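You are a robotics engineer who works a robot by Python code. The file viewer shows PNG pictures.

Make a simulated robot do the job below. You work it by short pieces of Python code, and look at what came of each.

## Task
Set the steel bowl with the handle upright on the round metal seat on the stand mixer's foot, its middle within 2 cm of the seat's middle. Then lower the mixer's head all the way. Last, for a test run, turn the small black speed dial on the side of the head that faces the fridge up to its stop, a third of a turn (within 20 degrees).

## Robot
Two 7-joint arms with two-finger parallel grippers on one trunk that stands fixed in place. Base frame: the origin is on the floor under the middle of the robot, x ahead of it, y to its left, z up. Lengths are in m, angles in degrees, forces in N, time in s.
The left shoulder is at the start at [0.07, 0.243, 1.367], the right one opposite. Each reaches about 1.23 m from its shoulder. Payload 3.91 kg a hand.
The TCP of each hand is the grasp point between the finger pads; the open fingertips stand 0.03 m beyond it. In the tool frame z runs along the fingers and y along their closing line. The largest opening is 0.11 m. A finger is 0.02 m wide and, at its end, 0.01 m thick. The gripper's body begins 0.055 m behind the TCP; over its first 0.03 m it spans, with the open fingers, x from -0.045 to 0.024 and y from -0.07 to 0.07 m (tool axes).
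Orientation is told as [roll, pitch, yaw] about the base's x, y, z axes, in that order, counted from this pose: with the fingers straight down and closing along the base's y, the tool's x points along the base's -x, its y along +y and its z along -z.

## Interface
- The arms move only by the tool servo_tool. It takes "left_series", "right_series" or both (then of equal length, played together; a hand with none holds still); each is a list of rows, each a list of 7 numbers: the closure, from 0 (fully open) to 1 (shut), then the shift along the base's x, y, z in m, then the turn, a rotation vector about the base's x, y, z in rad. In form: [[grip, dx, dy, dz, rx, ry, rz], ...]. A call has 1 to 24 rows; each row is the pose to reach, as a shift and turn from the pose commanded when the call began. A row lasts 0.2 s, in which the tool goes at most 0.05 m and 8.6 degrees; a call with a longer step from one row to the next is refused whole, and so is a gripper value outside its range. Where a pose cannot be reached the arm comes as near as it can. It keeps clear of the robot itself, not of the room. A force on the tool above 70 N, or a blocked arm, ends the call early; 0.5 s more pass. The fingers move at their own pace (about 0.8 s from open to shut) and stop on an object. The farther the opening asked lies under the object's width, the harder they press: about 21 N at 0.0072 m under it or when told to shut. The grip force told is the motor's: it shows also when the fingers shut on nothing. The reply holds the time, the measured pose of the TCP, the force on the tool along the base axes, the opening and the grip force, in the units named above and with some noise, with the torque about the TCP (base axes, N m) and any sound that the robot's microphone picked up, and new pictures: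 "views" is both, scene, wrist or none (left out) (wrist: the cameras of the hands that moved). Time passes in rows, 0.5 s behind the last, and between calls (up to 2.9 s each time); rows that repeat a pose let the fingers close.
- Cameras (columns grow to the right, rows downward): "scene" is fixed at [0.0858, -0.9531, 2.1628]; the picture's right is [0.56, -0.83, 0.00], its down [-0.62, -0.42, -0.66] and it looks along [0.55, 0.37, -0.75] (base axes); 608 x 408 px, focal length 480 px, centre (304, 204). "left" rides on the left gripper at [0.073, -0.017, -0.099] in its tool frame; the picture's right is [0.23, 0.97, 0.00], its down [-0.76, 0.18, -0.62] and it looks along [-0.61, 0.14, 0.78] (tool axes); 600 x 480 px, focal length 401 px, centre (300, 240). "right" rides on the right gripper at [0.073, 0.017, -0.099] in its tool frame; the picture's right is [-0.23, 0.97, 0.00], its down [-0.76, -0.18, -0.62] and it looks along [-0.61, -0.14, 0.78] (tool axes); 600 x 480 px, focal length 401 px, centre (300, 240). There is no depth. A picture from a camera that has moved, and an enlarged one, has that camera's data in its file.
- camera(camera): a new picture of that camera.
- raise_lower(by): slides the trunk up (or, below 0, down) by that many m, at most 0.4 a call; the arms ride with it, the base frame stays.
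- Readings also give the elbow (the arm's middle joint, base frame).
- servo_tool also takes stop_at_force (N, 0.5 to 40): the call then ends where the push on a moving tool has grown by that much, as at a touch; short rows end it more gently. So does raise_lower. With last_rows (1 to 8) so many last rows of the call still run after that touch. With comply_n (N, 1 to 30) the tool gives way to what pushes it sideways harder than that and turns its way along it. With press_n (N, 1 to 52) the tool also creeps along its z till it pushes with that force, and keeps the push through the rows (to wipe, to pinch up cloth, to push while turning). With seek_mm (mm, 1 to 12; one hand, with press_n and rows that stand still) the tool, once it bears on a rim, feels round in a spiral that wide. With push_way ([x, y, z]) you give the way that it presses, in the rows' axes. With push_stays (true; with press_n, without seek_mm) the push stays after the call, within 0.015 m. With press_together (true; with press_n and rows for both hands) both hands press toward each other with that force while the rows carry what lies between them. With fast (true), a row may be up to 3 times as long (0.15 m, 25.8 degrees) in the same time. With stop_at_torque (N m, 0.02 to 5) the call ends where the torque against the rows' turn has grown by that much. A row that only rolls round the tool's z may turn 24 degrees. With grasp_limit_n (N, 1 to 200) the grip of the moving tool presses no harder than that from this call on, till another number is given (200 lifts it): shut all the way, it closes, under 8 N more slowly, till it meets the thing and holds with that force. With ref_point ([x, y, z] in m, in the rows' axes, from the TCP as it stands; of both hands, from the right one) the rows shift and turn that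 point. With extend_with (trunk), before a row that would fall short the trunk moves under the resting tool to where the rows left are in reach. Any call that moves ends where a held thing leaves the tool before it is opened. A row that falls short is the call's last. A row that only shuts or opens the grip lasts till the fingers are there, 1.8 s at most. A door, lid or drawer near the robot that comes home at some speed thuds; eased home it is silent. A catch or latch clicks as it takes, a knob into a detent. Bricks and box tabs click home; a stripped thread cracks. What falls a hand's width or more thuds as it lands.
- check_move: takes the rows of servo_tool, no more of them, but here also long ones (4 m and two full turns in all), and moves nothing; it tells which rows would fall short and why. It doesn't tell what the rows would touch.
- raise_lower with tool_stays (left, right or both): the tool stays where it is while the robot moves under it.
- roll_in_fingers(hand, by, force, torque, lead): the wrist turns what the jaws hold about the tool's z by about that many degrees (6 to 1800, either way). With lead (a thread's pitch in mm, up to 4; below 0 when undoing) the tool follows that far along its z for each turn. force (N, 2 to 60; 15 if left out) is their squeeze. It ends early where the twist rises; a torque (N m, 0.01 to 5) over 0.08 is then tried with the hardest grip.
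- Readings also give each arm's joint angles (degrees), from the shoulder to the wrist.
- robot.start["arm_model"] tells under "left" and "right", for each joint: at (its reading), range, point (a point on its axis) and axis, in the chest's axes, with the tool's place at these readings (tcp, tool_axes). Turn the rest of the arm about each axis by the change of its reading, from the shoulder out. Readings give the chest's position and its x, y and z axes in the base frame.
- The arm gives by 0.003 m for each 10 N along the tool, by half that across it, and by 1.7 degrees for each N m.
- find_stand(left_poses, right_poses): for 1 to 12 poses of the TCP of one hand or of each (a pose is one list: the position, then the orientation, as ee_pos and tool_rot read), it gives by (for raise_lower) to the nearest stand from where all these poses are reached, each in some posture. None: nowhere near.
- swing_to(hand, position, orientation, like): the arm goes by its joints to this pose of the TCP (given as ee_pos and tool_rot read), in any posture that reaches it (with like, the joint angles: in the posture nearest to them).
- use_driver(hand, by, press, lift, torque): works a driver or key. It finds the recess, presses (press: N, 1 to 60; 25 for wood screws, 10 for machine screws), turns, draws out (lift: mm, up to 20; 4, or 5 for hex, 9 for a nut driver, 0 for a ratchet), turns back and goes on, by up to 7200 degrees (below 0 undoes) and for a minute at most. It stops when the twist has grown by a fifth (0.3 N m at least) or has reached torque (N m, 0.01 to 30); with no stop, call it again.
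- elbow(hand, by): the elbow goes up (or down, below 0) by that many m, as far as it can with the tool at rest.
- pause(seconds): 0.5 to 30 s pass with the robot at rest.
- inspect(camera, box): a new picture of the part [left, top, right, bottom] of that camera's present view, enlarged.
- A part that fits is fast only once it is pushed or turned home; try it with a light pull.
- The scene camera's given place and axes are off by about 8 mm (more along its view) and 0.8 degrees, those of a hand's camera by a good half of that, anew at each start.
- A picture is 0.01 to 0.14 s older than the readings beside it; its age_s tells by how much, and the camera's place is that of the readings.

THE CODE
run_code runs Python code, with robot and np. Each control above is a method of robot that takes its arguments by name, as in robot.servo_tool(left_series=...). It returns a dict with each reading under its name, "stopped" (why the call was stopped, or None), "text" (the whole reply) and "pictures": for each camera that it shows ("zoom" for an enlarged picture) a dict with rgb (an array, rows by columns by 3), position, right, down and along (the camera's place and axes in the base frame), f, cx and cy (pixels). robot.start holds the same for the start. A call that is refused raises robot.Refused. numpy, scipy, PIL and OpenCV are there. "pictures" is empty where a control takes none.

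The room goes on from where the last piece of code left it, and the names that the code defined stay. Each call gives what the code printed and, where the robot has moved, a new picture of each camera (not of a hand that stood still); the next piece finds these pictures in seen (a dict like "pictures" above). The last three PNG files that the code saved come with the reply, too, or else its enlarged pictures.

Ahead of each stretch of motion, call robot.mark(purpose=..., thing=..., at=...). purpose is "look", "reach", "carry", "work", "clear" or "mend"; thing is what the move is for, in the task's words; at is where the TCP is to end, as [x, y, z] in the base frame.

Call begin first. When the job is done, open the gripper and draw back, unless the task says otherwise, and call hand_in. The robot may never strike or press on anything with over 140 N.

Request:
begin()

```text
The code runs in /workdir/runs/start0.
time: 0.0
left_ee_pos: [0.634, -0.1019, 1.6396]
left_tool_rot: [0.0, 0.1, 0.0]
left_ft_force: [0.1, -0.4, -0.6]
left_ft_torque: [-0.02, 0.01, 0.0]
left_grip_width: 0.1103
left_finger_force: 0.1
left_joint angles: [131.2, 17.0, -91.5, 88.1, -50.7, 100.9, -105.4]
left_elbow: [0.4665, 0.3643, 1.7121]
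right_ee_pos: [0.2955, -0.456, 1.6143]
right_tool_rot: [0.0, -0.1, 0.0]
right_ft_force: [-0.1, -0.4, 0.9]
right_ft_torque: [-0.02, 0.0, -0.03]
right_grip_width: 0.1101
right_finger_force: 0.1
right_joint angles: [42.2, 121.9, 5.6, 126.7, -37.2, 110.4, -144.2]
right_elbow: [-0.0958, -0.7003, 1.6026]
trunk travel left (down, up): [-0.812, 0.128]
chest position: [0.006, -0.0052, 1.3664]
chest axes: [[1.0, 0.0002, -0.0054], [-0.0002, 1.0, 0.0036], [0.0054, -0.0036, 1.0]]
at 0 s; pictures: scene, right, left
```

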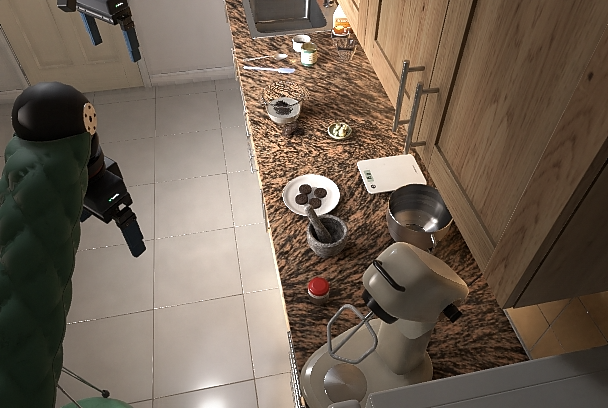

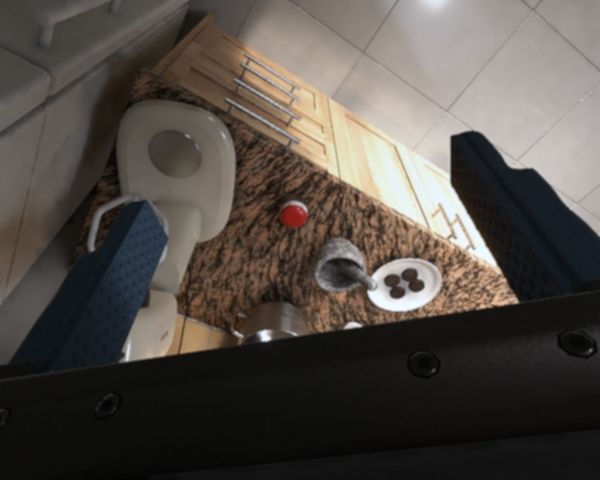

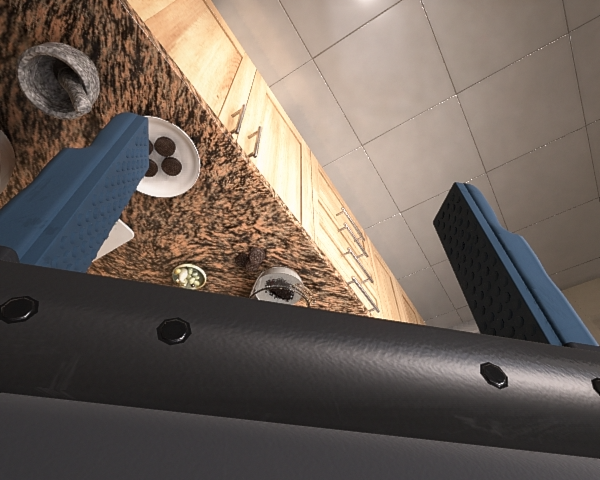

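```python
import numpy as np
from PIL import Image
S=robot.start
print(S.keys())
for k,p in S['pictures'].items():
    print(k,{a:(np.round(b,4) if a!='rgb' else b.shape) for a,b in p.items()})
print(S['arm_model'])
def save(p,name,s=1):
    im=Image.fromarray(np.asarray(p['rgb']).astype(np.uint8))
    if s!=1: im=im.resize((int(im.width*s),int(im.height*s)),Image.LANCZOS)
    im.save(name)
z1=robot.inspect(camera='scene',box=[280,220,520,408])
z2=robot.inspect(camera='scene',box=[360,160,480,270])
z3=robot.inspect(camera='right',box=[60,70,340,370])
for i,z in enumerate([z1,z2,z3]):
    p=z['pictures']['zoom']; print(p['rgb'].shape,p['f'],p['cx'],p['cy'])
    save(p,f'z{i}.png')
```

```text
dict_keys(['stopped', 'text', 'time', 'left_ee_pos', 'left_tool_rot', 'left_ft_force', 'left_ft_torque', 'left_grip_width', 'left_finger_force', 'left_joint angles', 'left_elbow', 'right_ee_pos', 'right_tool_rot', 'right_ft_force', 'right_ft_torque', 'right_grip_width', 'right_finger_force', 'right_joint angles', 'right_elbow', 'trunk travel left (down, up)', 'chest position', 'chest axes', 'pictures', 'arm_model'])
scene {'position': array([ 0.0858, -0.9531,  2.1628]), 'right': array([ 0.5578, -0.83  ,  0.    ]), 'down': array([-0.6199, -0.4166, -0.6649]), 'along': array([ 0.5519,  0.3709, -0.7469]), 'f': np.float64(479.7), 'cx': np.float64(304.0), 'cy': np.float64(204.0), 'age_s': np.float64(0.049), 'rgb': (408, 608, 3)}
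right {'position': array([ 0.2239, -0.4388,  1.712 ]), 'right': array([2.282e-01, 9.736e-01, 4.000e-04]), 'down': array([ 0.7606, -0.1786,  0.6241]), 'along': array([ 0.6078, -0.1421, -0.7813]), 'f': np.float64(400.8), 'cx': np.float64(300.0), 'cy': np.float64(240.0), 'age_s': np.float64(0.043), 'rgb': (480, 600, 3)}
left {'position': array([ 0.5613, -0.1173,  1.7383]), 'right': array([-2.285e-01,  9.735e-01, -4.000e-04]), 'down': array([0.7613, 0.1789, 0.6233]), 'along': array([ 0.6068,  0.1421, -0.7821]), 'f': np.float64(400.8), 'cx': np.float64(300.0), 'cy': np.float64(240.0), 'age_s': np.float64(0.023), 'rgb': (480, 600, 3)}
{'left': {'at': [131.22, 17.01, -91.47, 88.08, -50.73, 100.94, -105.4], 'range': [[-66.0, 170.0], [-23.0, 147.0], [-147.0, 147.0], [2.0, 144.0], [-164.0, 164.0], [-115.0, 115.0], [-172.0, 172.0]], 'point': [[0.0627, 0.1608, 0.0005], [0.0627, 0.2474, 0.0002], [0.1788, 0.2952, 0.1029], [0.4586, 0.3714, 0.3491], [0.5263, 0.2326, 0.4042], [0.6145, -0.0882, 0.4718], [0.6151, -0.0886, 0.4168]], 'axis': [[0.0, -1.0, 0.0036], [-0.663, 0.0027, 0.7486], [-0.7159, -0.2948, -0.633], [0.6572, 0.0219, -0.7534], [-0.2598, 0.9449, -0.1992], [0.9637, 0.2667, 0.0083], [-0.0105, 0.007, 0.9999]], 'slides': [False, False, False, False, False, False, False], 'tcp': [0.6165, -0.0895, 0.2818], 'tool_axes': [[-0.9999, -0.0012, -0.0105], [-0.0012, 1.0, -0.007], [0.0105, -0.007, -0.9999]]}, 'right': {'at': [42.2, 121.88, 5.63, 126.72, -37.2, 110.39, -144.2], 'range': [[-66.0, 170.0], [-23.0, 147.0], [-147.0, 147.0], [2.0, 144.0], [-164.0, 164.0], [-115.0, 115.0], [-172.0, 172.0]], 'point': [[0.0627, -0.1509, 0.0016], [0.0627, -0.2376, 0.0019], [0.0048, -0.3751, 0.0656], [-0.1052, -0.694, 0.2414], [0.02, -0.6301, 0.3258], [0.2768, -0.4432, 0.4457], [0.2775, -0.4436, 0.3908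]], 'axis': [[0.0, -1.0, 0.0036], [-0.7372, -0.0024, -0.6756], [-0.3569, -0.8477, 0.3925], [-0.6432, 0.5277, 0.5548], [0.7564, 0.5505, 0.3533], [-0.5843, 0.8114, -0.0134], [0.0122, -0.0078, -0.9999]], 'slides': [False, False, False, False, False, False, False], 'tcp': [0.2791, -0.4447, 0.2558], 'tool_axes': [[-0.9999, 0.0006, -0.0122], [0.0007, 1.0, -0.0078], [0.0122, -0.0078, -0.9999]]}}
(408, 608, 3) 1041.0 95.7 -34.7
(408, 608, 3) 1779.2 -126.3 163.2
(480, 600, 3) 641.2 460.0 272.0
at 0 s; pictures: z0.png, z1.png, z2.png
```

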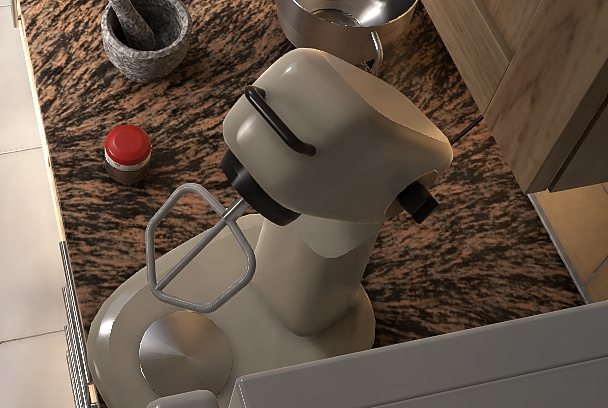

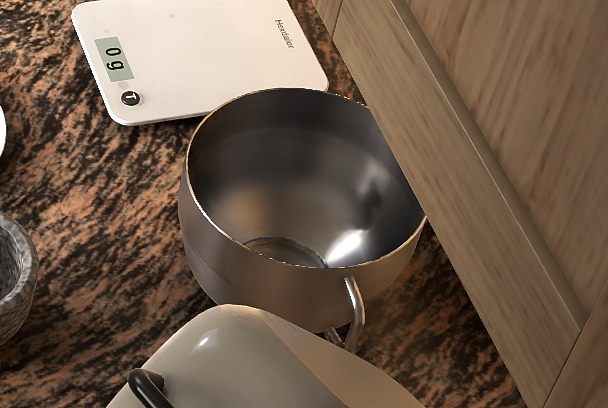

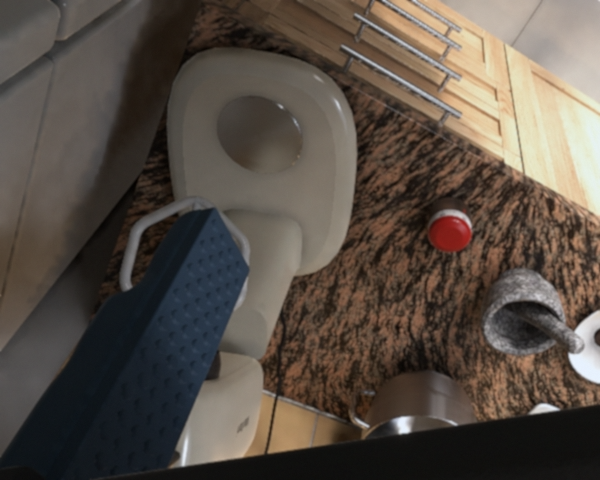

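```python
def ray(p,u,v):
    d=np.array(p['along'])+np.array(p['right'])*(u-p['cx'])/p['f']+np.array(p['down'])*(v-p['cy'])/p['f']
    return np.array(p['position']),d/np.linalg.norm(d)
def tri(*obs):
    A=np.zeros((3,3));b=np.zeros(3)
    rs=[ray(*o) for o in obs]
    for o,d in rs:
        M=np.eye(3)-np.outer(d,d);A+=M;b+=M@o
    x=np.linalg.solve(A,b)
    return x,[float(np.linalg.norm(np.cross(x-o,d))) for o,d in rs]
def onz(p,u,v,z):
    o,d=ray(p,u,v);return o+d*(z-o[2])/d[2]
def proj(p,x):
    r=np.array(x)-np.array(p['position']);w=r@np.array(p['along'])
    return np.stack([p['cx']+p['f']*(r@np.array(p['right']))/w,p['cy']+p['f']*(r@np.array(p['down']))/w],-1)
np.set_printoptions(precision=4,suppress=True)
P=S['pictures'];sc=P['scene'];r0=P['right'];l0=P['left']
Z1,Z2,Z3=[z['pictures']['zoom'] for z in (z1,z2,z3)]
print('red lid',tri((Z1,127.5,143),(Z3,450,233)))
print('seat',tri((Z1,186,356),(Z3,260,134)))
print('cookies',tri((sc,311,195),(r0,403,283),(l0,160,158)))
print('mortar rim',tri((sc,326,229),(r0,340,273),(l0,54,83)))
print('small plate',tri((sc,340,131),(l0,188,275)))
zs=[robot.inspect(camera='scene',box=b)['pictures']['zoom'] for b in ([400,270,490,340],[340,235,440,325],[290,300,410,408])]
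for i,p in enumerate(zs): save(p,f'z{i}.png',1.5)
```

```text
red lid (array([ 0.7295, -0.5718,  0.9683]), [0.0007270278240440795, 0.0007270278240439737])
seat (array([ 0.5349, -0.7791,  0.9469]), [0.0005050695673717382, 0.0005050695673716643])
cookies (array([ 1.0473, -0.3348,  0.9208]), [0.004138335876309122, 0.006809268919499126, 0.00945284278255076])
mortar rim (array([ 0.8855, -0.4942,  1.0113]), [0.003149366682373974, 0.003331777237368405, 0.006391338759956723])
small plate (array([ 1.3896, -0.2454,  0.9301]), [0.006687654453576533, 0.006687654453576258])
at 0 s; pictures: z0.png, z1.png, z2.png
```

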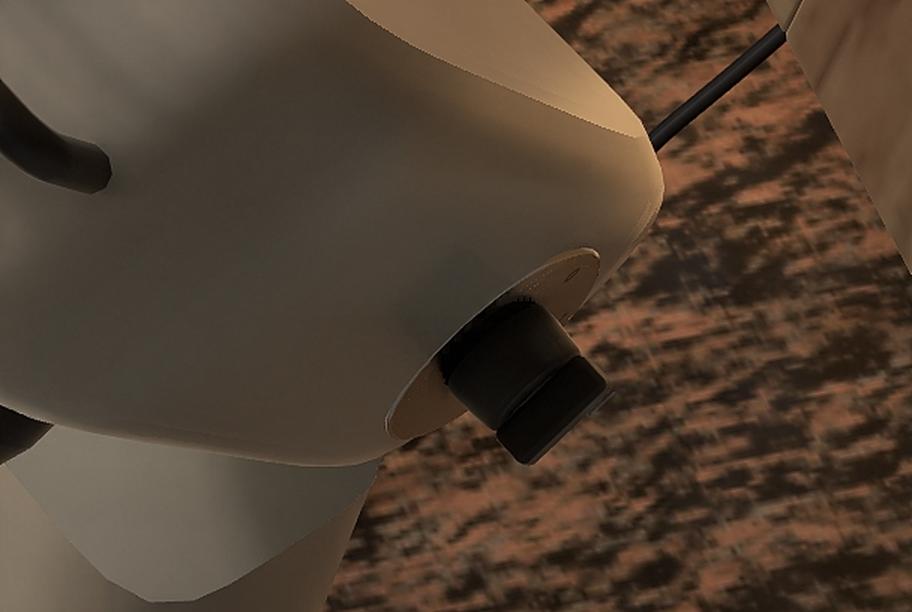

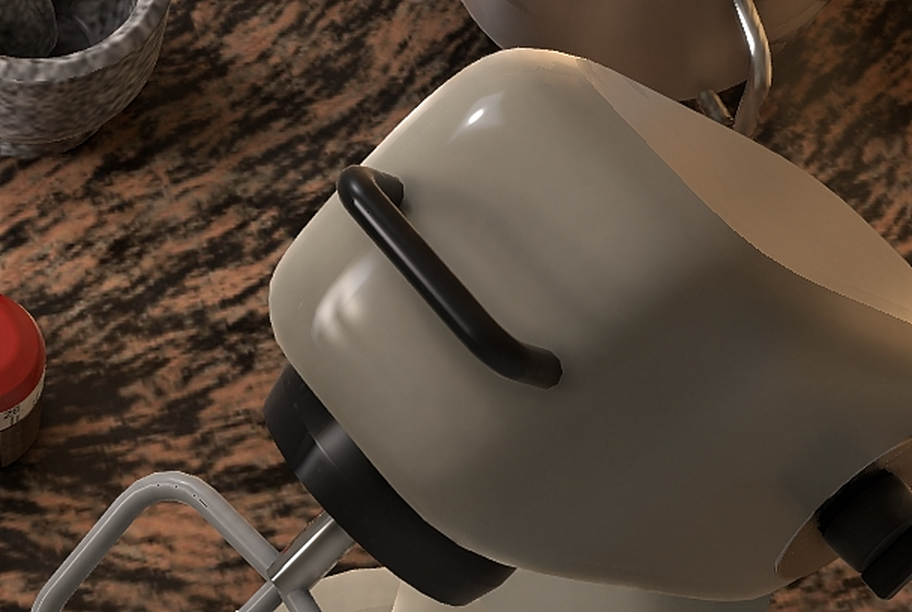

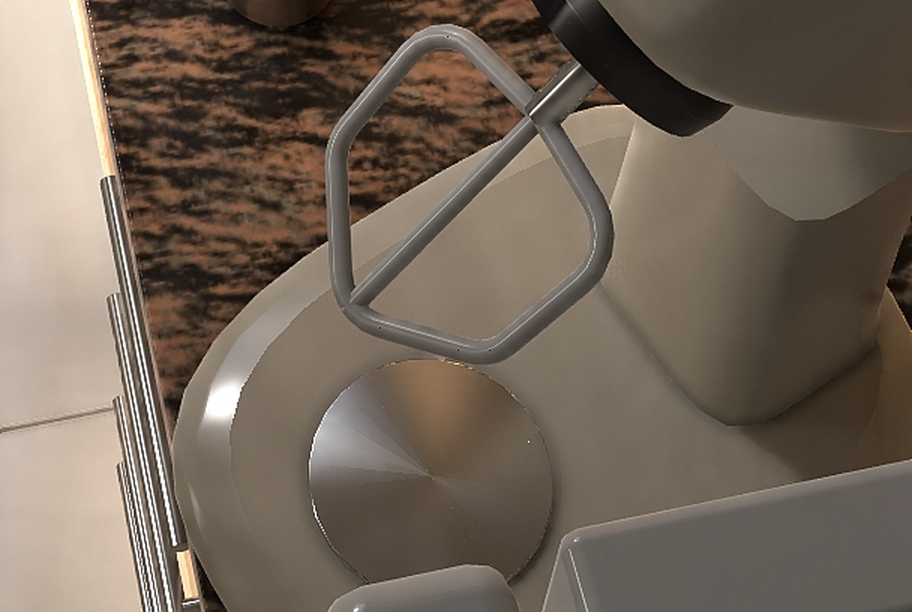

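```python
import cv2
from PIL import ImageDraw
def ortho(p,z,x0=0.1,x1=1.5,y0=-1.4,y1=0.1,res=0.0016):
    xs=np.arange(x1,x0,-res);ys=np.arange(y1,y0,-res)
    X,Y=np.meshgrid(xs,ys,indexing='ij')
    W=np.stack([X,Y,np.full_like(X,z)],-1)
    uv=proj(p,W).astype(np.float32)
    im=cv2.remap(np.asarray(p['rgb']).astype(np.uint8),uv[...,0]-.5,uv[...,1]-.5,cv2.INTER_LINEAR)
    im=Image.fromarray(im);d=ImageDraw.Draw(im)
    for x in np.arange(np.ceil(x0*10)/10,x1,0.1):
        d.line([(0,(x1-x)/res),(im.width,(x1-x)/res)],fill=(0,160,255));d.text((2,(x1-x)/res),f'{x:.1f}',fill='yellow')
    for y in np.arange(np.ceil(y0*10)/10,y1,0.1):
        d.line([((y1-y)/res,0),((y1-y)/res,im.height)],fill=(0,160,255));d.text(((y1-y)/res,2),f'{y:.1f}',fill='yellow')
    return im
ortho(sc,0.91).save('o1.png');ortho(r0,0.91).save('o2.png')
zr=robot.inspect(camera='right',box=[0,0,300,380])['pictures']['zoom']
im=np.clip((np.asarray(zr['rgb'])/255.)**0.6*255,0,255).astype(np.uint8);Image.fromarray(im).resize((1200,960),Image.LANCZOS).save('o3.png')
```

```text
at 0 s; pictures: o1.png, o2.png, o3.png
```

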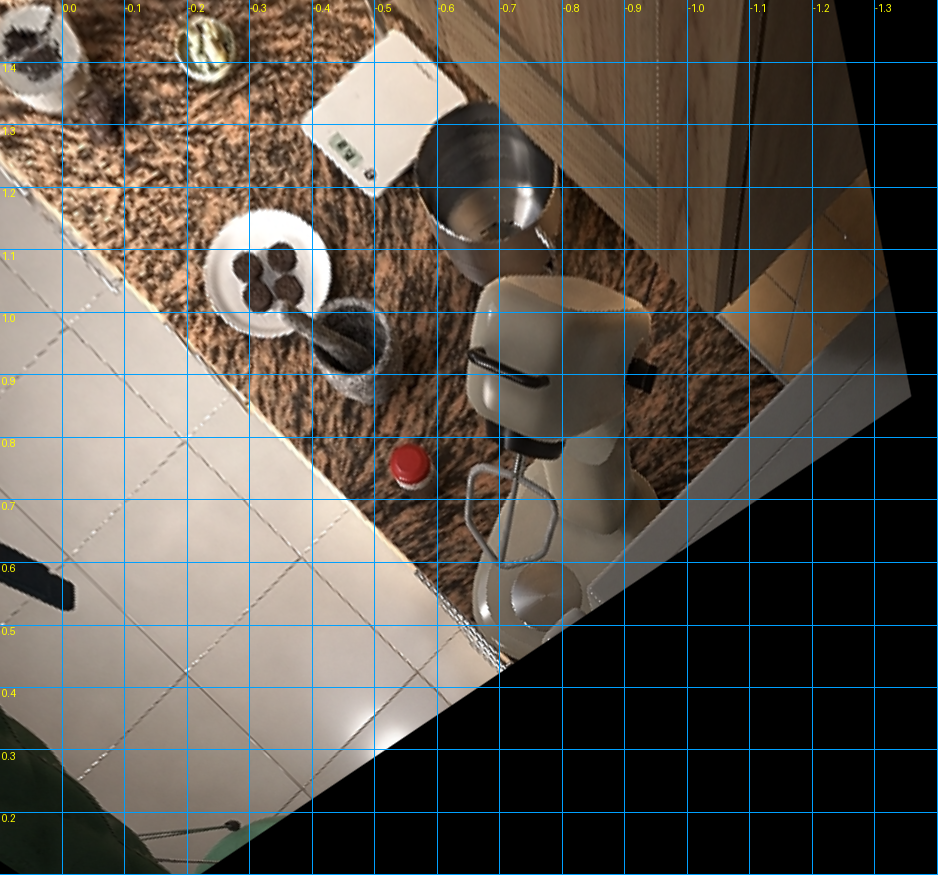

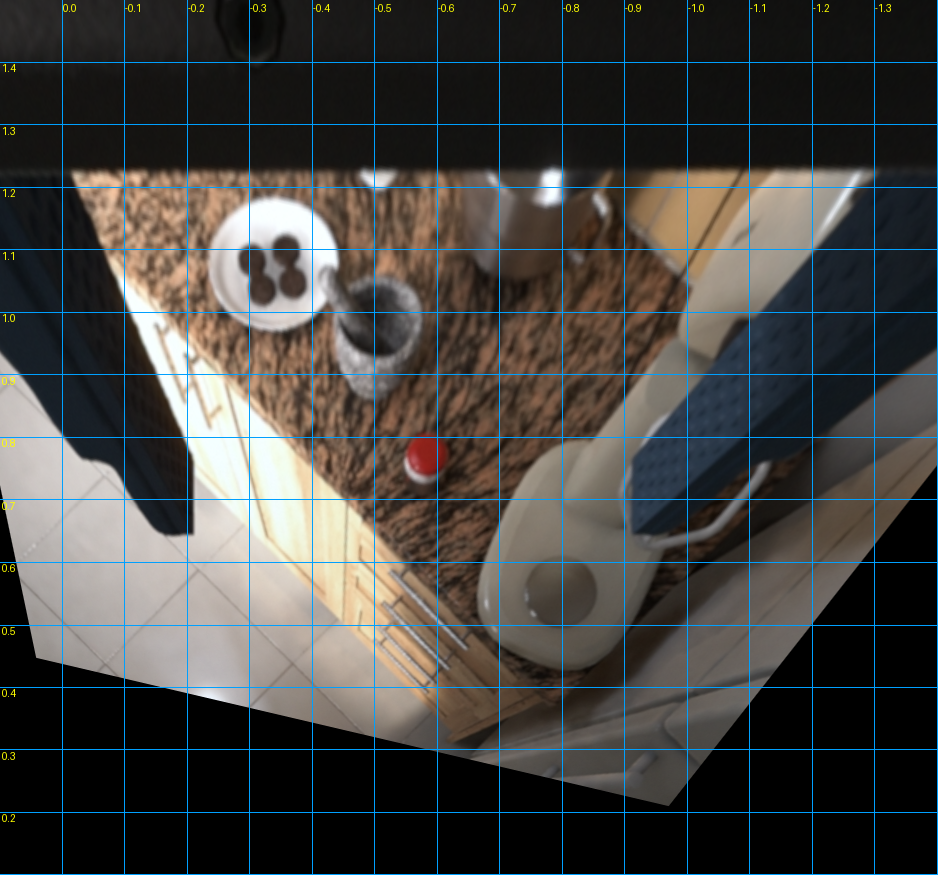

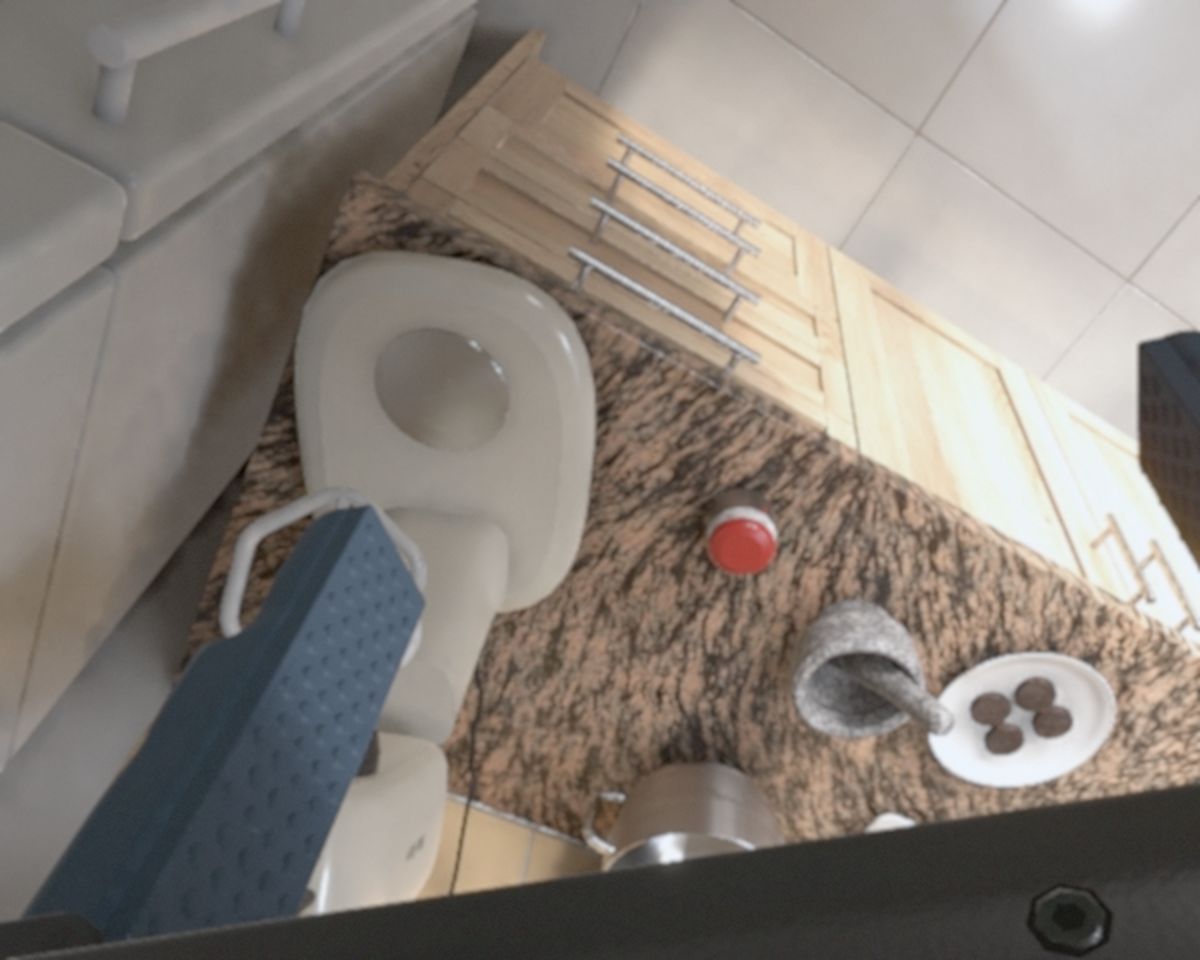

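```python
for uv in [(245,465),(130,610),(0,772),(440,115),(475,15)]:
    x=onz(zr,uv[0]/2,uv[1]/2,0);print('fridge foot',x,(x[0]+x[1])*.7071,(x[0]-x[1])*.7071)
for uv in [(358,176),(178,678),(858,450),(1200,660),(450,797),(590,850)]:
    x=onz(zr,uv[0]/2,uv[1]/2,0.91);print('counter',x,(x[0]+x[1])*.7071,(x[0]-x[1])*.7071)
for uv in [(228,20),(288,335),(505,310),(529,359)]:
    x=onz(sc,*uv,0.91);print('counter sc',x,(x[0]+x[1])*.7071,(x[0]-x[1])*.7071)
for z in (1.5,1.6,1.7,1.8,1.9):
  for uv in [(368,394),(608,346)]:
    x=onz(sc,*uv,z);print('fridge top',x,(x[0]+x[1])*.7071,(x[0]-x[1])*.7071)
for z in (1.3,1.35,1.4,1.45):
  for uv in [(503,308),(350,25),(608,289)]:
    x=onz(sc,*uv,z);print('cab bottom',x,(x[0]+x[1])*.7071,(x[0]-x[1])*.7071)
zs2=[robot.inspect(camera=c,box=b)['pictures']['zoom'] for c,b in (('right',[220,280,330,360]),('scene',[380,170,470,260]),('scene',[330,0,608,330]))]
for i,p in enumerate(zs2): save(p,f'z{i}.png',1.5)
```

```text
fridge foot [ 0.9846 -1.6416  0.    ] -0.46456450113196474 1.8569893806750586
fridge foot [ 1.2542 -2.0786  0.    ] -0.5829730291919779 2.3566220583150828
fridge foot [ 1.6383 -2.7065  0.    ] -0.7552977764771285 3.072208807525164
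fridge foot [ 0.4875 -1.0088  0.    ] -0.36858597895264505 1.0580654019754678
fridge foot [ 0.3729 -0.9015  0.    ] -0.37377293225204994 0.9011450018272601
counter [ 0.3728 -0.7841  0.91  ] -0.2908170229049535 0.818013716579403
counter [ 0.8013 -1.2135  0.91  ] -0.2914687706743714 1.4246941643763615
counter [ 0.6926 -0.4554  0.91  ] 0.16770914826555336 0.8117137400160601
counter [ 1.0255 -0.1454  0.91  ] 0.6223600263810506 0.8279517556478088
counter [ 1.0473 -1.0086  0.91  ] 0.027320206512199928 1.453727510359848
counter [ 1.1806 -0.879   0.91  ] 0.21330263774368832 1.4563715268888628
counter sc [1.8721 0.7335 0.91  ] 1.842423768463755 0.8050405389228585
counter sc [ 0.577  -0.5688  0.91  ] 0.005772426681201514 0.8101633411239221
counter sc [ 0.995  -1.0497  0.91  ] -0.038728242934248605 1.4457896760567757
counter sc [ 0.8846 -1.1524  0.91  ] -0.18936723215221168 1.4403930837466405
fridge top [ 0.3356 -0.8907  1.5   ] -0.3924721948637563 0.8671136318352827
fridge top [ 0.5928 -1.1486  1.5   ] -0.39303150744635806 1.231373746534168
fridge top [ 0.2979 -0.9001  1.6   ] -0.4257847529712162 0.8471215615523492
fridge top [ 0.5163 -1.1191  1.6   ] -0.4262596792257248 1.1564239039671544
fridge top [ 0.2602 -0.9095  1.7   ] -0.459097311078676 0.8271294912694157
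fridge top [ 0.4398 -1.0896  1.7   ] -0.45948785100509126 1.0814740614001406
fridge top [ 0.2225 -0.9189  1.8   ] -0.49240986918613583 0.8071374209864824
fridge top [ 0.3633 -1.0601  1.8   ] -0.4927160227844579 1.0065242188331263
fridge top [ 0.1849 -0.9283  1.9   ] -0.5257224272935955 0.787145350703549
fridge top [ 0.2868 -1.0306  1.9   ] -0.5259441945638246 0.9315743762661125
cab bottom [ 0.7141 -1.0148  1.3   ] -0.212617104724293 1.2225388370973098
cab bottom [ 1.5331 -0.1803  1.3   ] 0.9565739478382126 1.2115541585449998
cab bottom [ 0.8796 -1.1815  1.3   ] -0.21348661708948022 1.4574008056651022
cab bottom [ 0.6777 -1.0112  1.35  ] -0.23583515788120696 1.1942627217115132
cab bottom [ 1.4492 -0.2251  1.35  ] 0.8656002704020621 1.1839146147025679
cab bottom [ 0.8336 -1.1683  1.35  ] -0.23665428125907473 1.4155142377661047
cab bottom [ 0.6413 -1.0077  1.4   ] -0.25905321103812096 1.1659866063257165
cab bottom [ 1.3654 -0.2699  1.4   ] 0.7746265929659119 1.1562750708601364
cab bottom [ 0.7876 -1.155   1.4   ] -0.25982194542866893 1.3736276698671073
cab bottom [ 0.6049 -1.0041  1.45  ] -0.28227126419503473 1.1377104909399196
cab bottom [ 1.2815 -0.3147  1.45  ] 0.6836529155297614 1.1286355270177049
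cab bottom [ 0.7416 -1.1418  1.45  ] -0.28298960959826325 1.3317411019681096
at 0 s; pictures: z0.png, z1.png, z2.png
```

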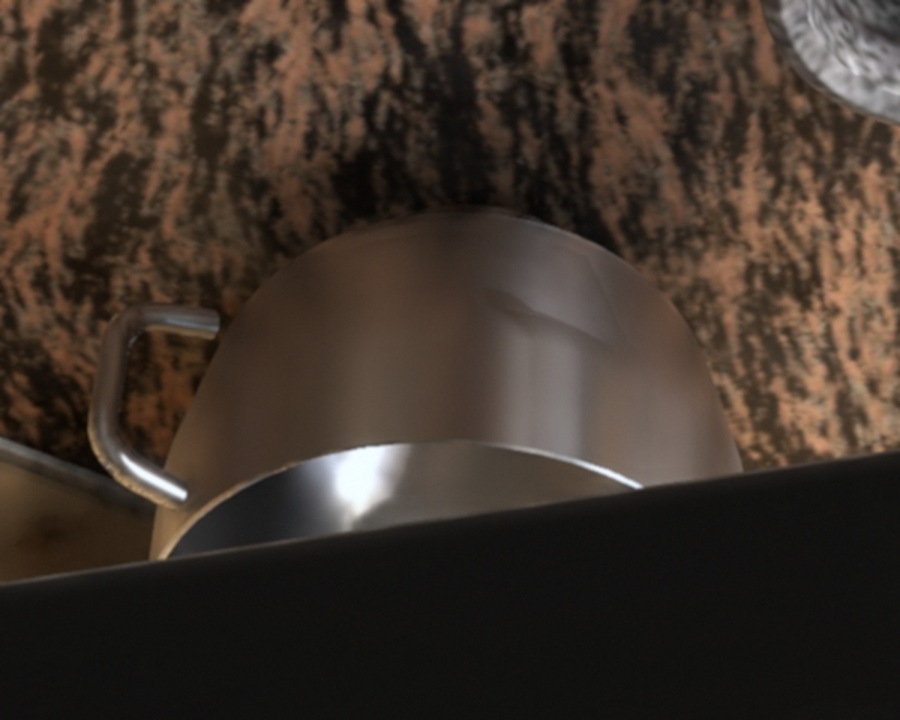

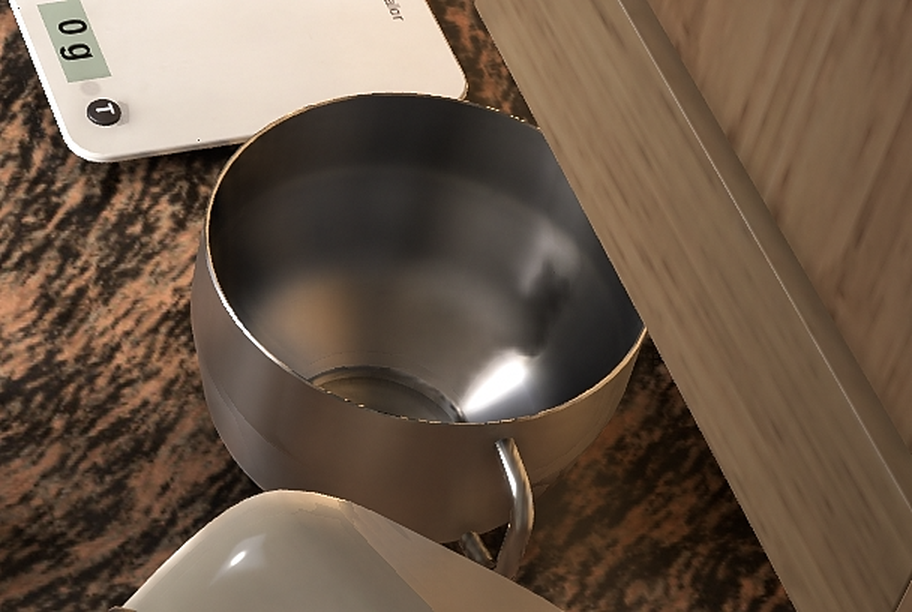

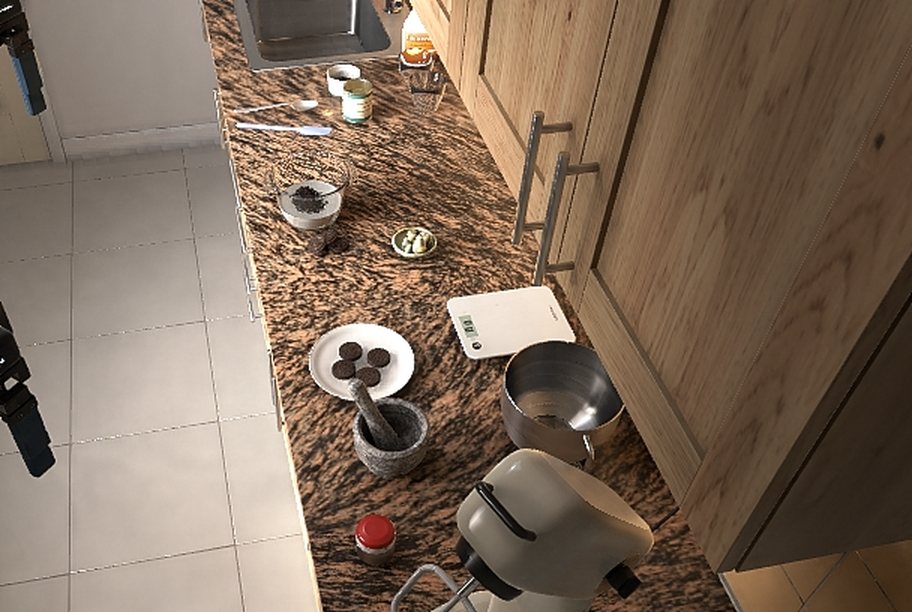

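```python
from scipy.optimize import least_squares
from scipy.spatial.transform import Rotation as Rot
def uw(x): x=np.array(x);return np.stack([(x[...,0]+x[...,1])*.70711,(x[...,0]-x[...,1])*.70711,x[...,2]],-1)
xy=uw
BR,BS,CS=zs2
rimS=[(207,220),(215,185),(240,148),(290,112),(350,95),(410,95),(470,103),(530,122),(643,335),(615,375),(570,403),(510,420),(450,423),(390,415),(330,394),(280,364),(240,325),(213,272)]
rimR=[(163,557),(200,512),(260,477),(330,453),(400,443),(470,441),(540,448),(600,465),(640,486)]
def f(q):
    r=[]
    for p,pts in((BS,rimS),(BR,rimR)):
        for u,v in pts:
            x=onz(p,u/1.5,v/1.5,q[2]);r.append(np.hypot(*(x[:2]-q[:2]))-q[3])
    return r
o=least_squares(f,[1.1,-0.7,1.05,0.1]);print(o.x,np.round(o.fun,4),uw(o.x[:3]))
print('handle top root',tri((BS,503/1.5,441/1.5),(BR,186/1.5,497/1.5)))
print('handle low root',tri((BS,466/1.5,538/1.5),(BR,219/1.5,323/1.5)))
# fridge front corner
for uv in [(110,265),(0,335),(300,132),(460,25)]:
    print(uw(onz(zr,uv[0]/2,uv[1]/2,0)))
print(uw(r0['position']),uw(sc['position']))
o1,d1=ray(Z1,238,378); 
for uv in [(110,265),(0,335),(300,132)]:
    o2,d2=ray(zr,uv[0]/2,uv[1]/2)
    t=np.linalg.solve(np.stack([d1[:2],-d2[:2]],1),(o2-o1)[:2]);print(uw(o1+d1*t[0]),uw(o2+d2*t[1]))
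print('beater tip',tri((zs[2],348/1.5,310/1.5),(zr,340/2,495/2)))
print('seat',tri((zs[2],433/1.5,477/1.5),(zr,442/2,389/2)))
```

```text
[ 1.0834 -0.7104  1.0684  0.0982] [-0.0001  0.0002  0.      0.0005 -0.     -0.0019 -0.0011  0.0008  0.0013
  0.002   0.0014  0.0008  0.0007  0.0012  0.0014  0.0016  0.0014  0.0002
 -0.0025 -0.002  -0.0026 -0.0022 -0.0022 -0.001   0.0007  0.0013  0.0002] [0.2638 1.2684 1.0684]
handle top root (array([ 1.0187, -0.7794,  1.0498]), [0.0013340889949724872, 0.0013340889949724332])
handle low root (array([ 1.0197, -0.7768,  0.9769]), [0.0017564809537146937, 0.0017564809537147154])
[-0.7616  1.5793  0.    ]
[-0.9045  1.8159  0.    ]
[-0.547   1.1978  0.    ]
[-0.3878  0.9251  0.    ]
[-0.152   0.4686  1.712 ] [-0.6133  0.7346  2.1628]
[-0.3772  0.8789  1.452 ] [-0.3772  0.8789  1.0795]
[-0.3801  0.8771  1.4609] [-0.3801  0.8771  1.1929]
[-0.375   0.8803  1.4454] [-0.375   0.8803  0.7455]
beater tip (array([ 0.4819, -0.7569,  1.1956]), [0.0028164872716107585, 0.002816487271610801])
seat (array([ 0.5357, -0.7798,  0.9457]), [0.0006462722429907046, 0.0006462722429906197])
at 0 s; pictures: none, as the robot has not moved
```

```python
def gsave(p,name,s=1.5,g=0.65):
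    im=np.clip((np.asarray(p['rgb'])/255.)**g*255,0,255).astype(np.uint8)
    im=Image.fromarray(im);im.resize((int(im.width*s),int(im.height*s)),Image.LANCZOS).save(name)
zs3=[robot.inspect(camera=c,box=b)['pictures']['zoom'] for c,b in (('right',[100,270,220,366]),('right',[80,85,270,260]),('scene',[0,0,200,270]))]
for i,p in enumerate(zs3): gsave(p,f'z{i}.png')
AM=S['arm_model']
def fk(hand,q,chest=None,axes=None):
    m=AM[hand];pts=np.array(m['point']+[m['tcp']]);ax=np.array(m['axis']);T=np.array(m['tool_axes'])
    for i in range(7):
        R=Rot.from_rotvec(ax[i]/np.linalg.norm(ax[i])*np.radians(q[i]-m['at'][i])).as_matrix()
        pts[i+1:]=(pts[i+1:]-pts[i])@R.T+pts[i];ax[i+1:]=ax[i+1:]@R.T;T=T@R.T
    C=np.array(S['chest axes'] if axes is None else axes);c=np.array(S['chest position'] if chest is None else chest)
    return pts@C+c,(T@C).T
pts,T=fk('right',S['right_joint angles']);print(pts,T)
print(np.linalg.norm(pts[3]-pts[1]),np.linalg.norm(pts[5]-pts[3]),np.linalg.norm(pts[7]-pts[5]))
for z in (1.2,1.25,1.3,1.35): x=onz(zs[0],555/1.5,412/1.5,z);print(x,uw(x))
```

```text
[[ 0.0687 -0.1561  1.3671]
 [ 0.0688 -0.2428  1.3671]
 [ 0.0112 -0.3805  1.4307]
 [-0.0979 -0.7     1.606 ]
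 [ 0.0279 -0.6365  1.6899]
 [ 0.2854 -0.4501  1.8091]
 [ 0.2858 -0.4503  1.7541]
 [ 0.2866 -0.4509  1.6191]] [[-1.      0.0011  0.0064]
 [ 0.0011  1.     -0.0042]
 [-0.0064 -0.0042 -1.    ]]
0.54208383278725 0.5005657027555962 0.18992385117677377
[ 0.7067 -0.9434  1.2   ] [-0.1674  1.1668  1.2   ]
[ 0.6745 -0.9439  1.25  ] [-0.1905  1.1444  1.25  ]
[ 0.6422 -0.9444  1.3   ] [-0.2137  1.1219  1.3   ]
[ 0.61   -0.9449  1.35  ] [-0.2368  1.0995  1.35  ]
at 0 s; pictures: z0.png, z1.png, z2.png
```

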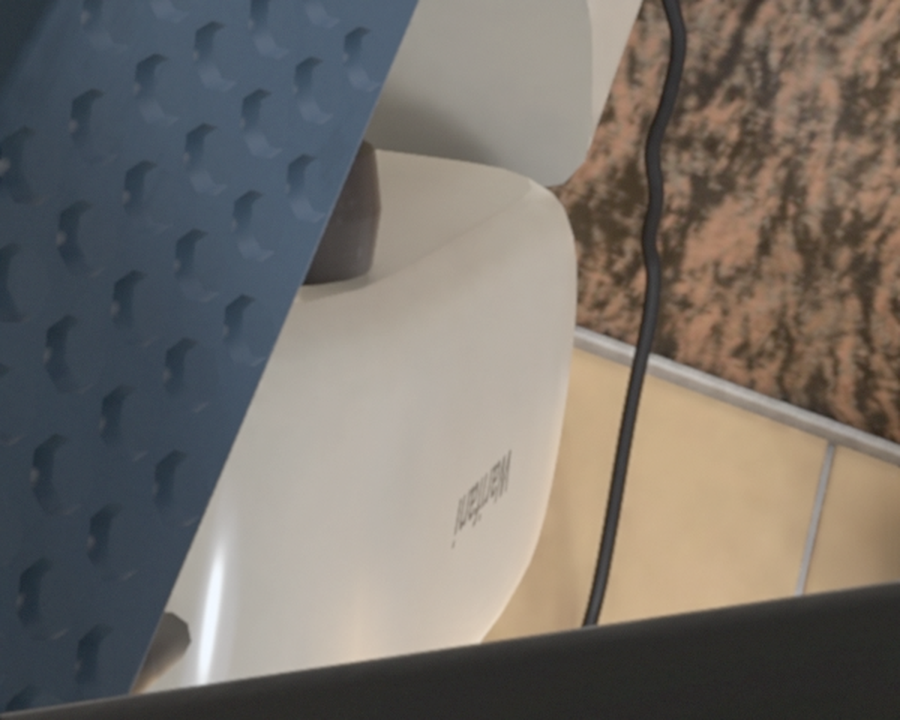

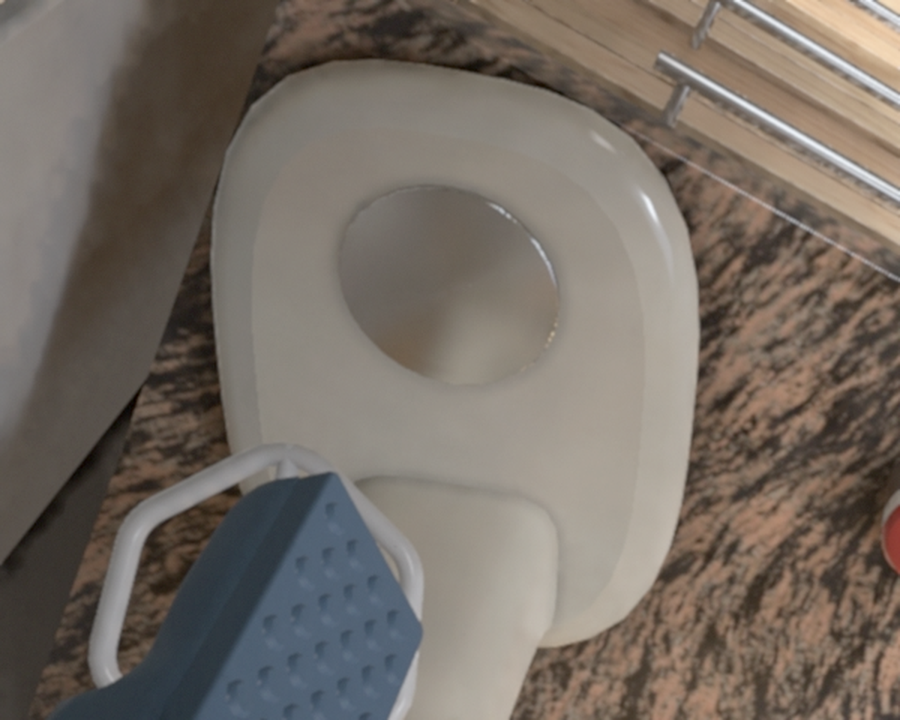

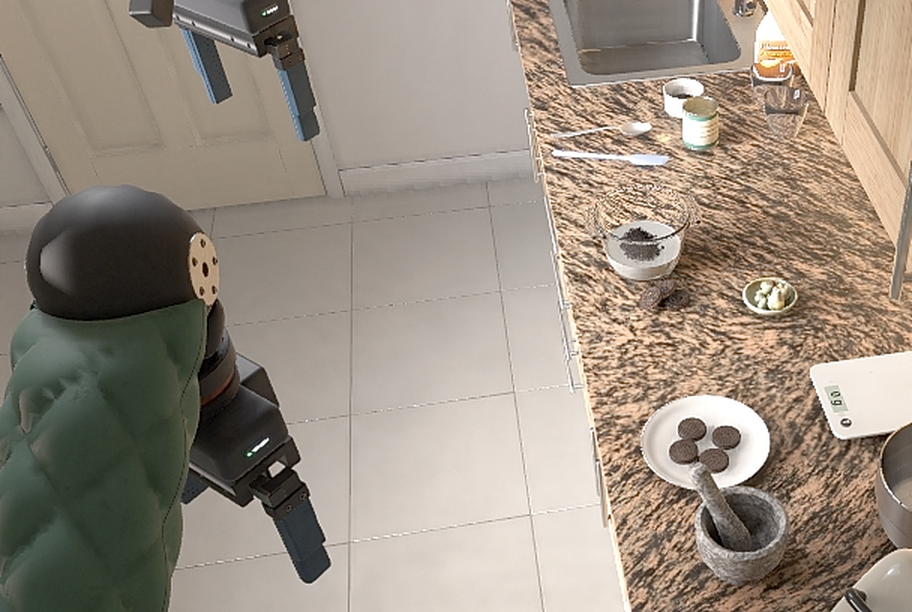

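```python
print('handle L root',tri((zs3[0],178/1.5,632/1.5),(zs[1],397/1.5,190/1.5)))
print('beater tip',tri((zs[2],349/1.5,311/1.5),(zs3[1],285/1.5,453/1.5)))
print('beater R low',tri((zs[2],490/1.5,354/1.5),(zs3[1],133/1.5,522/1.5)))
print('beater R up',tri((zs[2],604/1.5,240/1.5),(zs3[1],103/1.5,672/1.5)))
print('beater L low',tri((zs[2],337/1.5,150/1.5),(zs3[1],410/1.5,560/1.5)))
print('pestle',tri((CS,356/1.5,384/1.5),(zr,942/2,720/2)))
seatS=[(310,480),(325,415),(370,370),(420,358),(480,368),(530,410),(553,480),(540,545),(510,578),(345,565),(318,520)]
seatR=[(340,260),(360,208),(420,185),(480,197),(530,235),(558,300),(540,355),(470,385),(400,363),(355,315)]
def f(q):
    r=[]
    for p,pts in ((zs[2],seatS),(zs3[1],seatR)):
        for u,v in pts:
            x=onz(p,u/1.5,v/1.5,q[2]);r.append(np.hypot(*(x[:2]-q[:2]))-q[3])
    return r
o=least_squares(f,[.5,-0.7,.95,0.05]);print(o.x,np.round(o.fun,4))
ortho(zs3[1],0.94,0.3,0.9,-1.1,-0.5,0.0007).save('o1.png')
ortho(Z1,0.94,0.3,0.9,-1.1,-0.5,0.0007).save('o2.png')
for uv in [(397,190),(550,370),(350,185),(490,355)]: print(onz(zs[1],uv[0]/1.5,uv[1]/1.5,1.44))
```

```text
handle L root (array([ 0.6189, -0.7779,  1.3825]), [0.0003218131818600602, 0.0003218131818604545])
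beater tip (array([ 0.4822, -0.7571,  1.1936]), [0.002418129311012957, 0.0024181293110128433])
beater R low (array([ 0.487 , -0.8123,  1.2148]), [0.0013928321977225364, 0.0013928321977225058])
beater R up (array([ 0.5278, -0.8312,  1.2517]), [0.001450920045399134, 0.0014509200453989254])
beater L low (array([ 0.5268, -0.723 ,  1.2119]), [0.002268476626858875, 0.00226847662685885])
pestle (array([ 0.8948, -0.425 ,  1.063 ]), [0.00038141297998055214, 0.00038141297998057317])
[ 0.5352 -0.7794  0.95    0.0547] [ 0.0007 -0.0004 -0.0007 -0.0017 -0.0007 -0.0008 -0.0011  0.0008  0.0011
  0.0031  0.0017 -0.0017 -0.0006 -0.0014 -0.0015 -0.0013  0.0003  0.0018
  0.0027  0.0009 -0.0013]
[ 0.5792 -0.7909  1.44  ]
[ 0.5516 -0.8495  1.44  ]
[ 0.5737 -0.7797  1.44  ]
[ 0.547  -0.8348  1.44  ]
at 0 s; pictures: o1.png, o2.png
```

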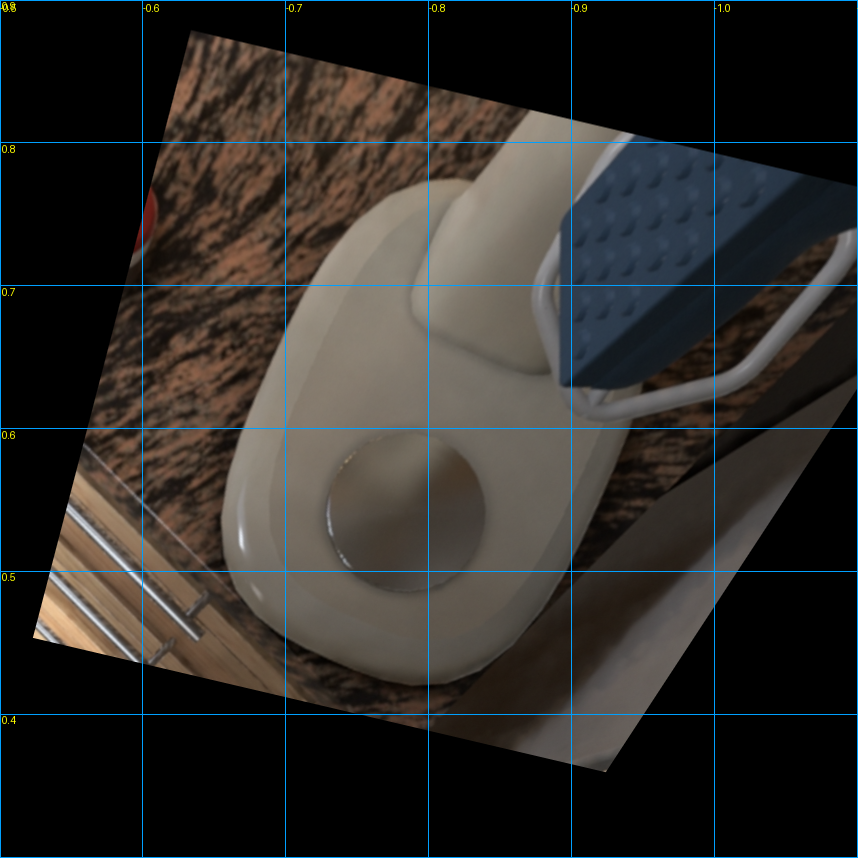

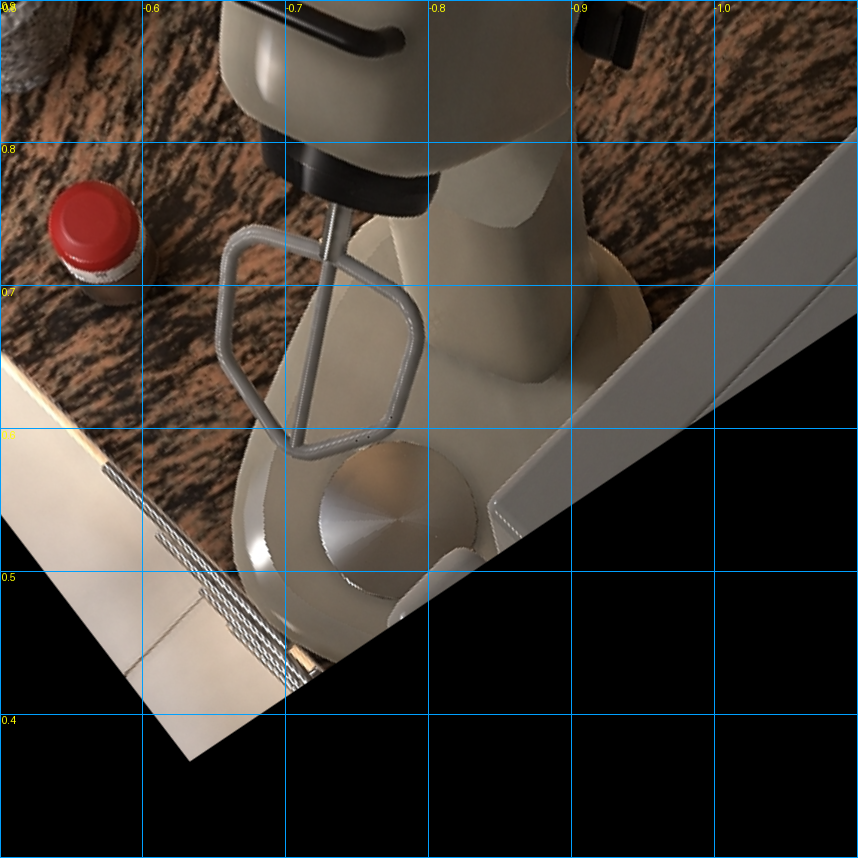

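```python
R0=np.diag([-1.,1,-1])
def Rtool(rpy): return Rot.from_euler('xyz',rpy,degrees=True).as_matrix()@R0
def rpy(R): return Rot.from_matrix(R@R0.T).as_euler('xyz',degrees=True)
def box_edges(lo,hi):
    c=np.array([[x,y,z] for x in (lo[0],hi[0]) for y in (lo[1],hi[1]) for z in (lo[2],hi[2])])
    return [np.array([c[i],c[j]]) for i in range(8) for j in range(i) if bin(i^j).count('1')==1]
def overlay(p,lines,name,s=1.5,g=0.6,cols=None):
    im=np.clip((np.asarray(p['rgb'])/255.)**g*255,0,255).astype(np.uint8)
    im=Image.fromarray(im);im=im.resize((int(im.width*s),int(im.height*s)),Image.LANCZOS);d=ImageDraw.Draw(im)
    for i,L in enumerate(lines):
        uv=proj(p,np.atleast_2d(L))*s;c=cols[i] if cols else 'lime'
        if len(uv)==1: d.ellipse([uv[0,0]-3,uv[0,1]-3,uv[0,0]+3,uv[0,1]+3],outline='red')
        else: d.line([tuple(a) for a in uv],fill=c)
    im.save(name)
h1=robot.inspect(camera='scene',box=[0,75,200,265])['pictures']['zoom']
h2=robot.inspect(camera='scene',box=[40,0,160,80])['pictures']['zoom']
for p,h,n in ((h1,'right','o1.png'),(h2,'left','o2.png')):
    R=Rtool(S[h+'_tool_rot']);t=np.array(S[h+'_ee_pos'])
    L=[e@R.T+t for e in box_edges([-.045,-.07,-.085],[.024,.07,-.055])]+[np.array(a)@R.T+t for a in ([0,0,0],[0.073,0.017,-0.099],[0,0,-.19],[0,0,-.135],[0,-.06,.03],[0,.06,.03])]
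    overlay(p,L,n,2,0.5)
```

```text
at 0 s; pictures: o1.png, o2.png
```

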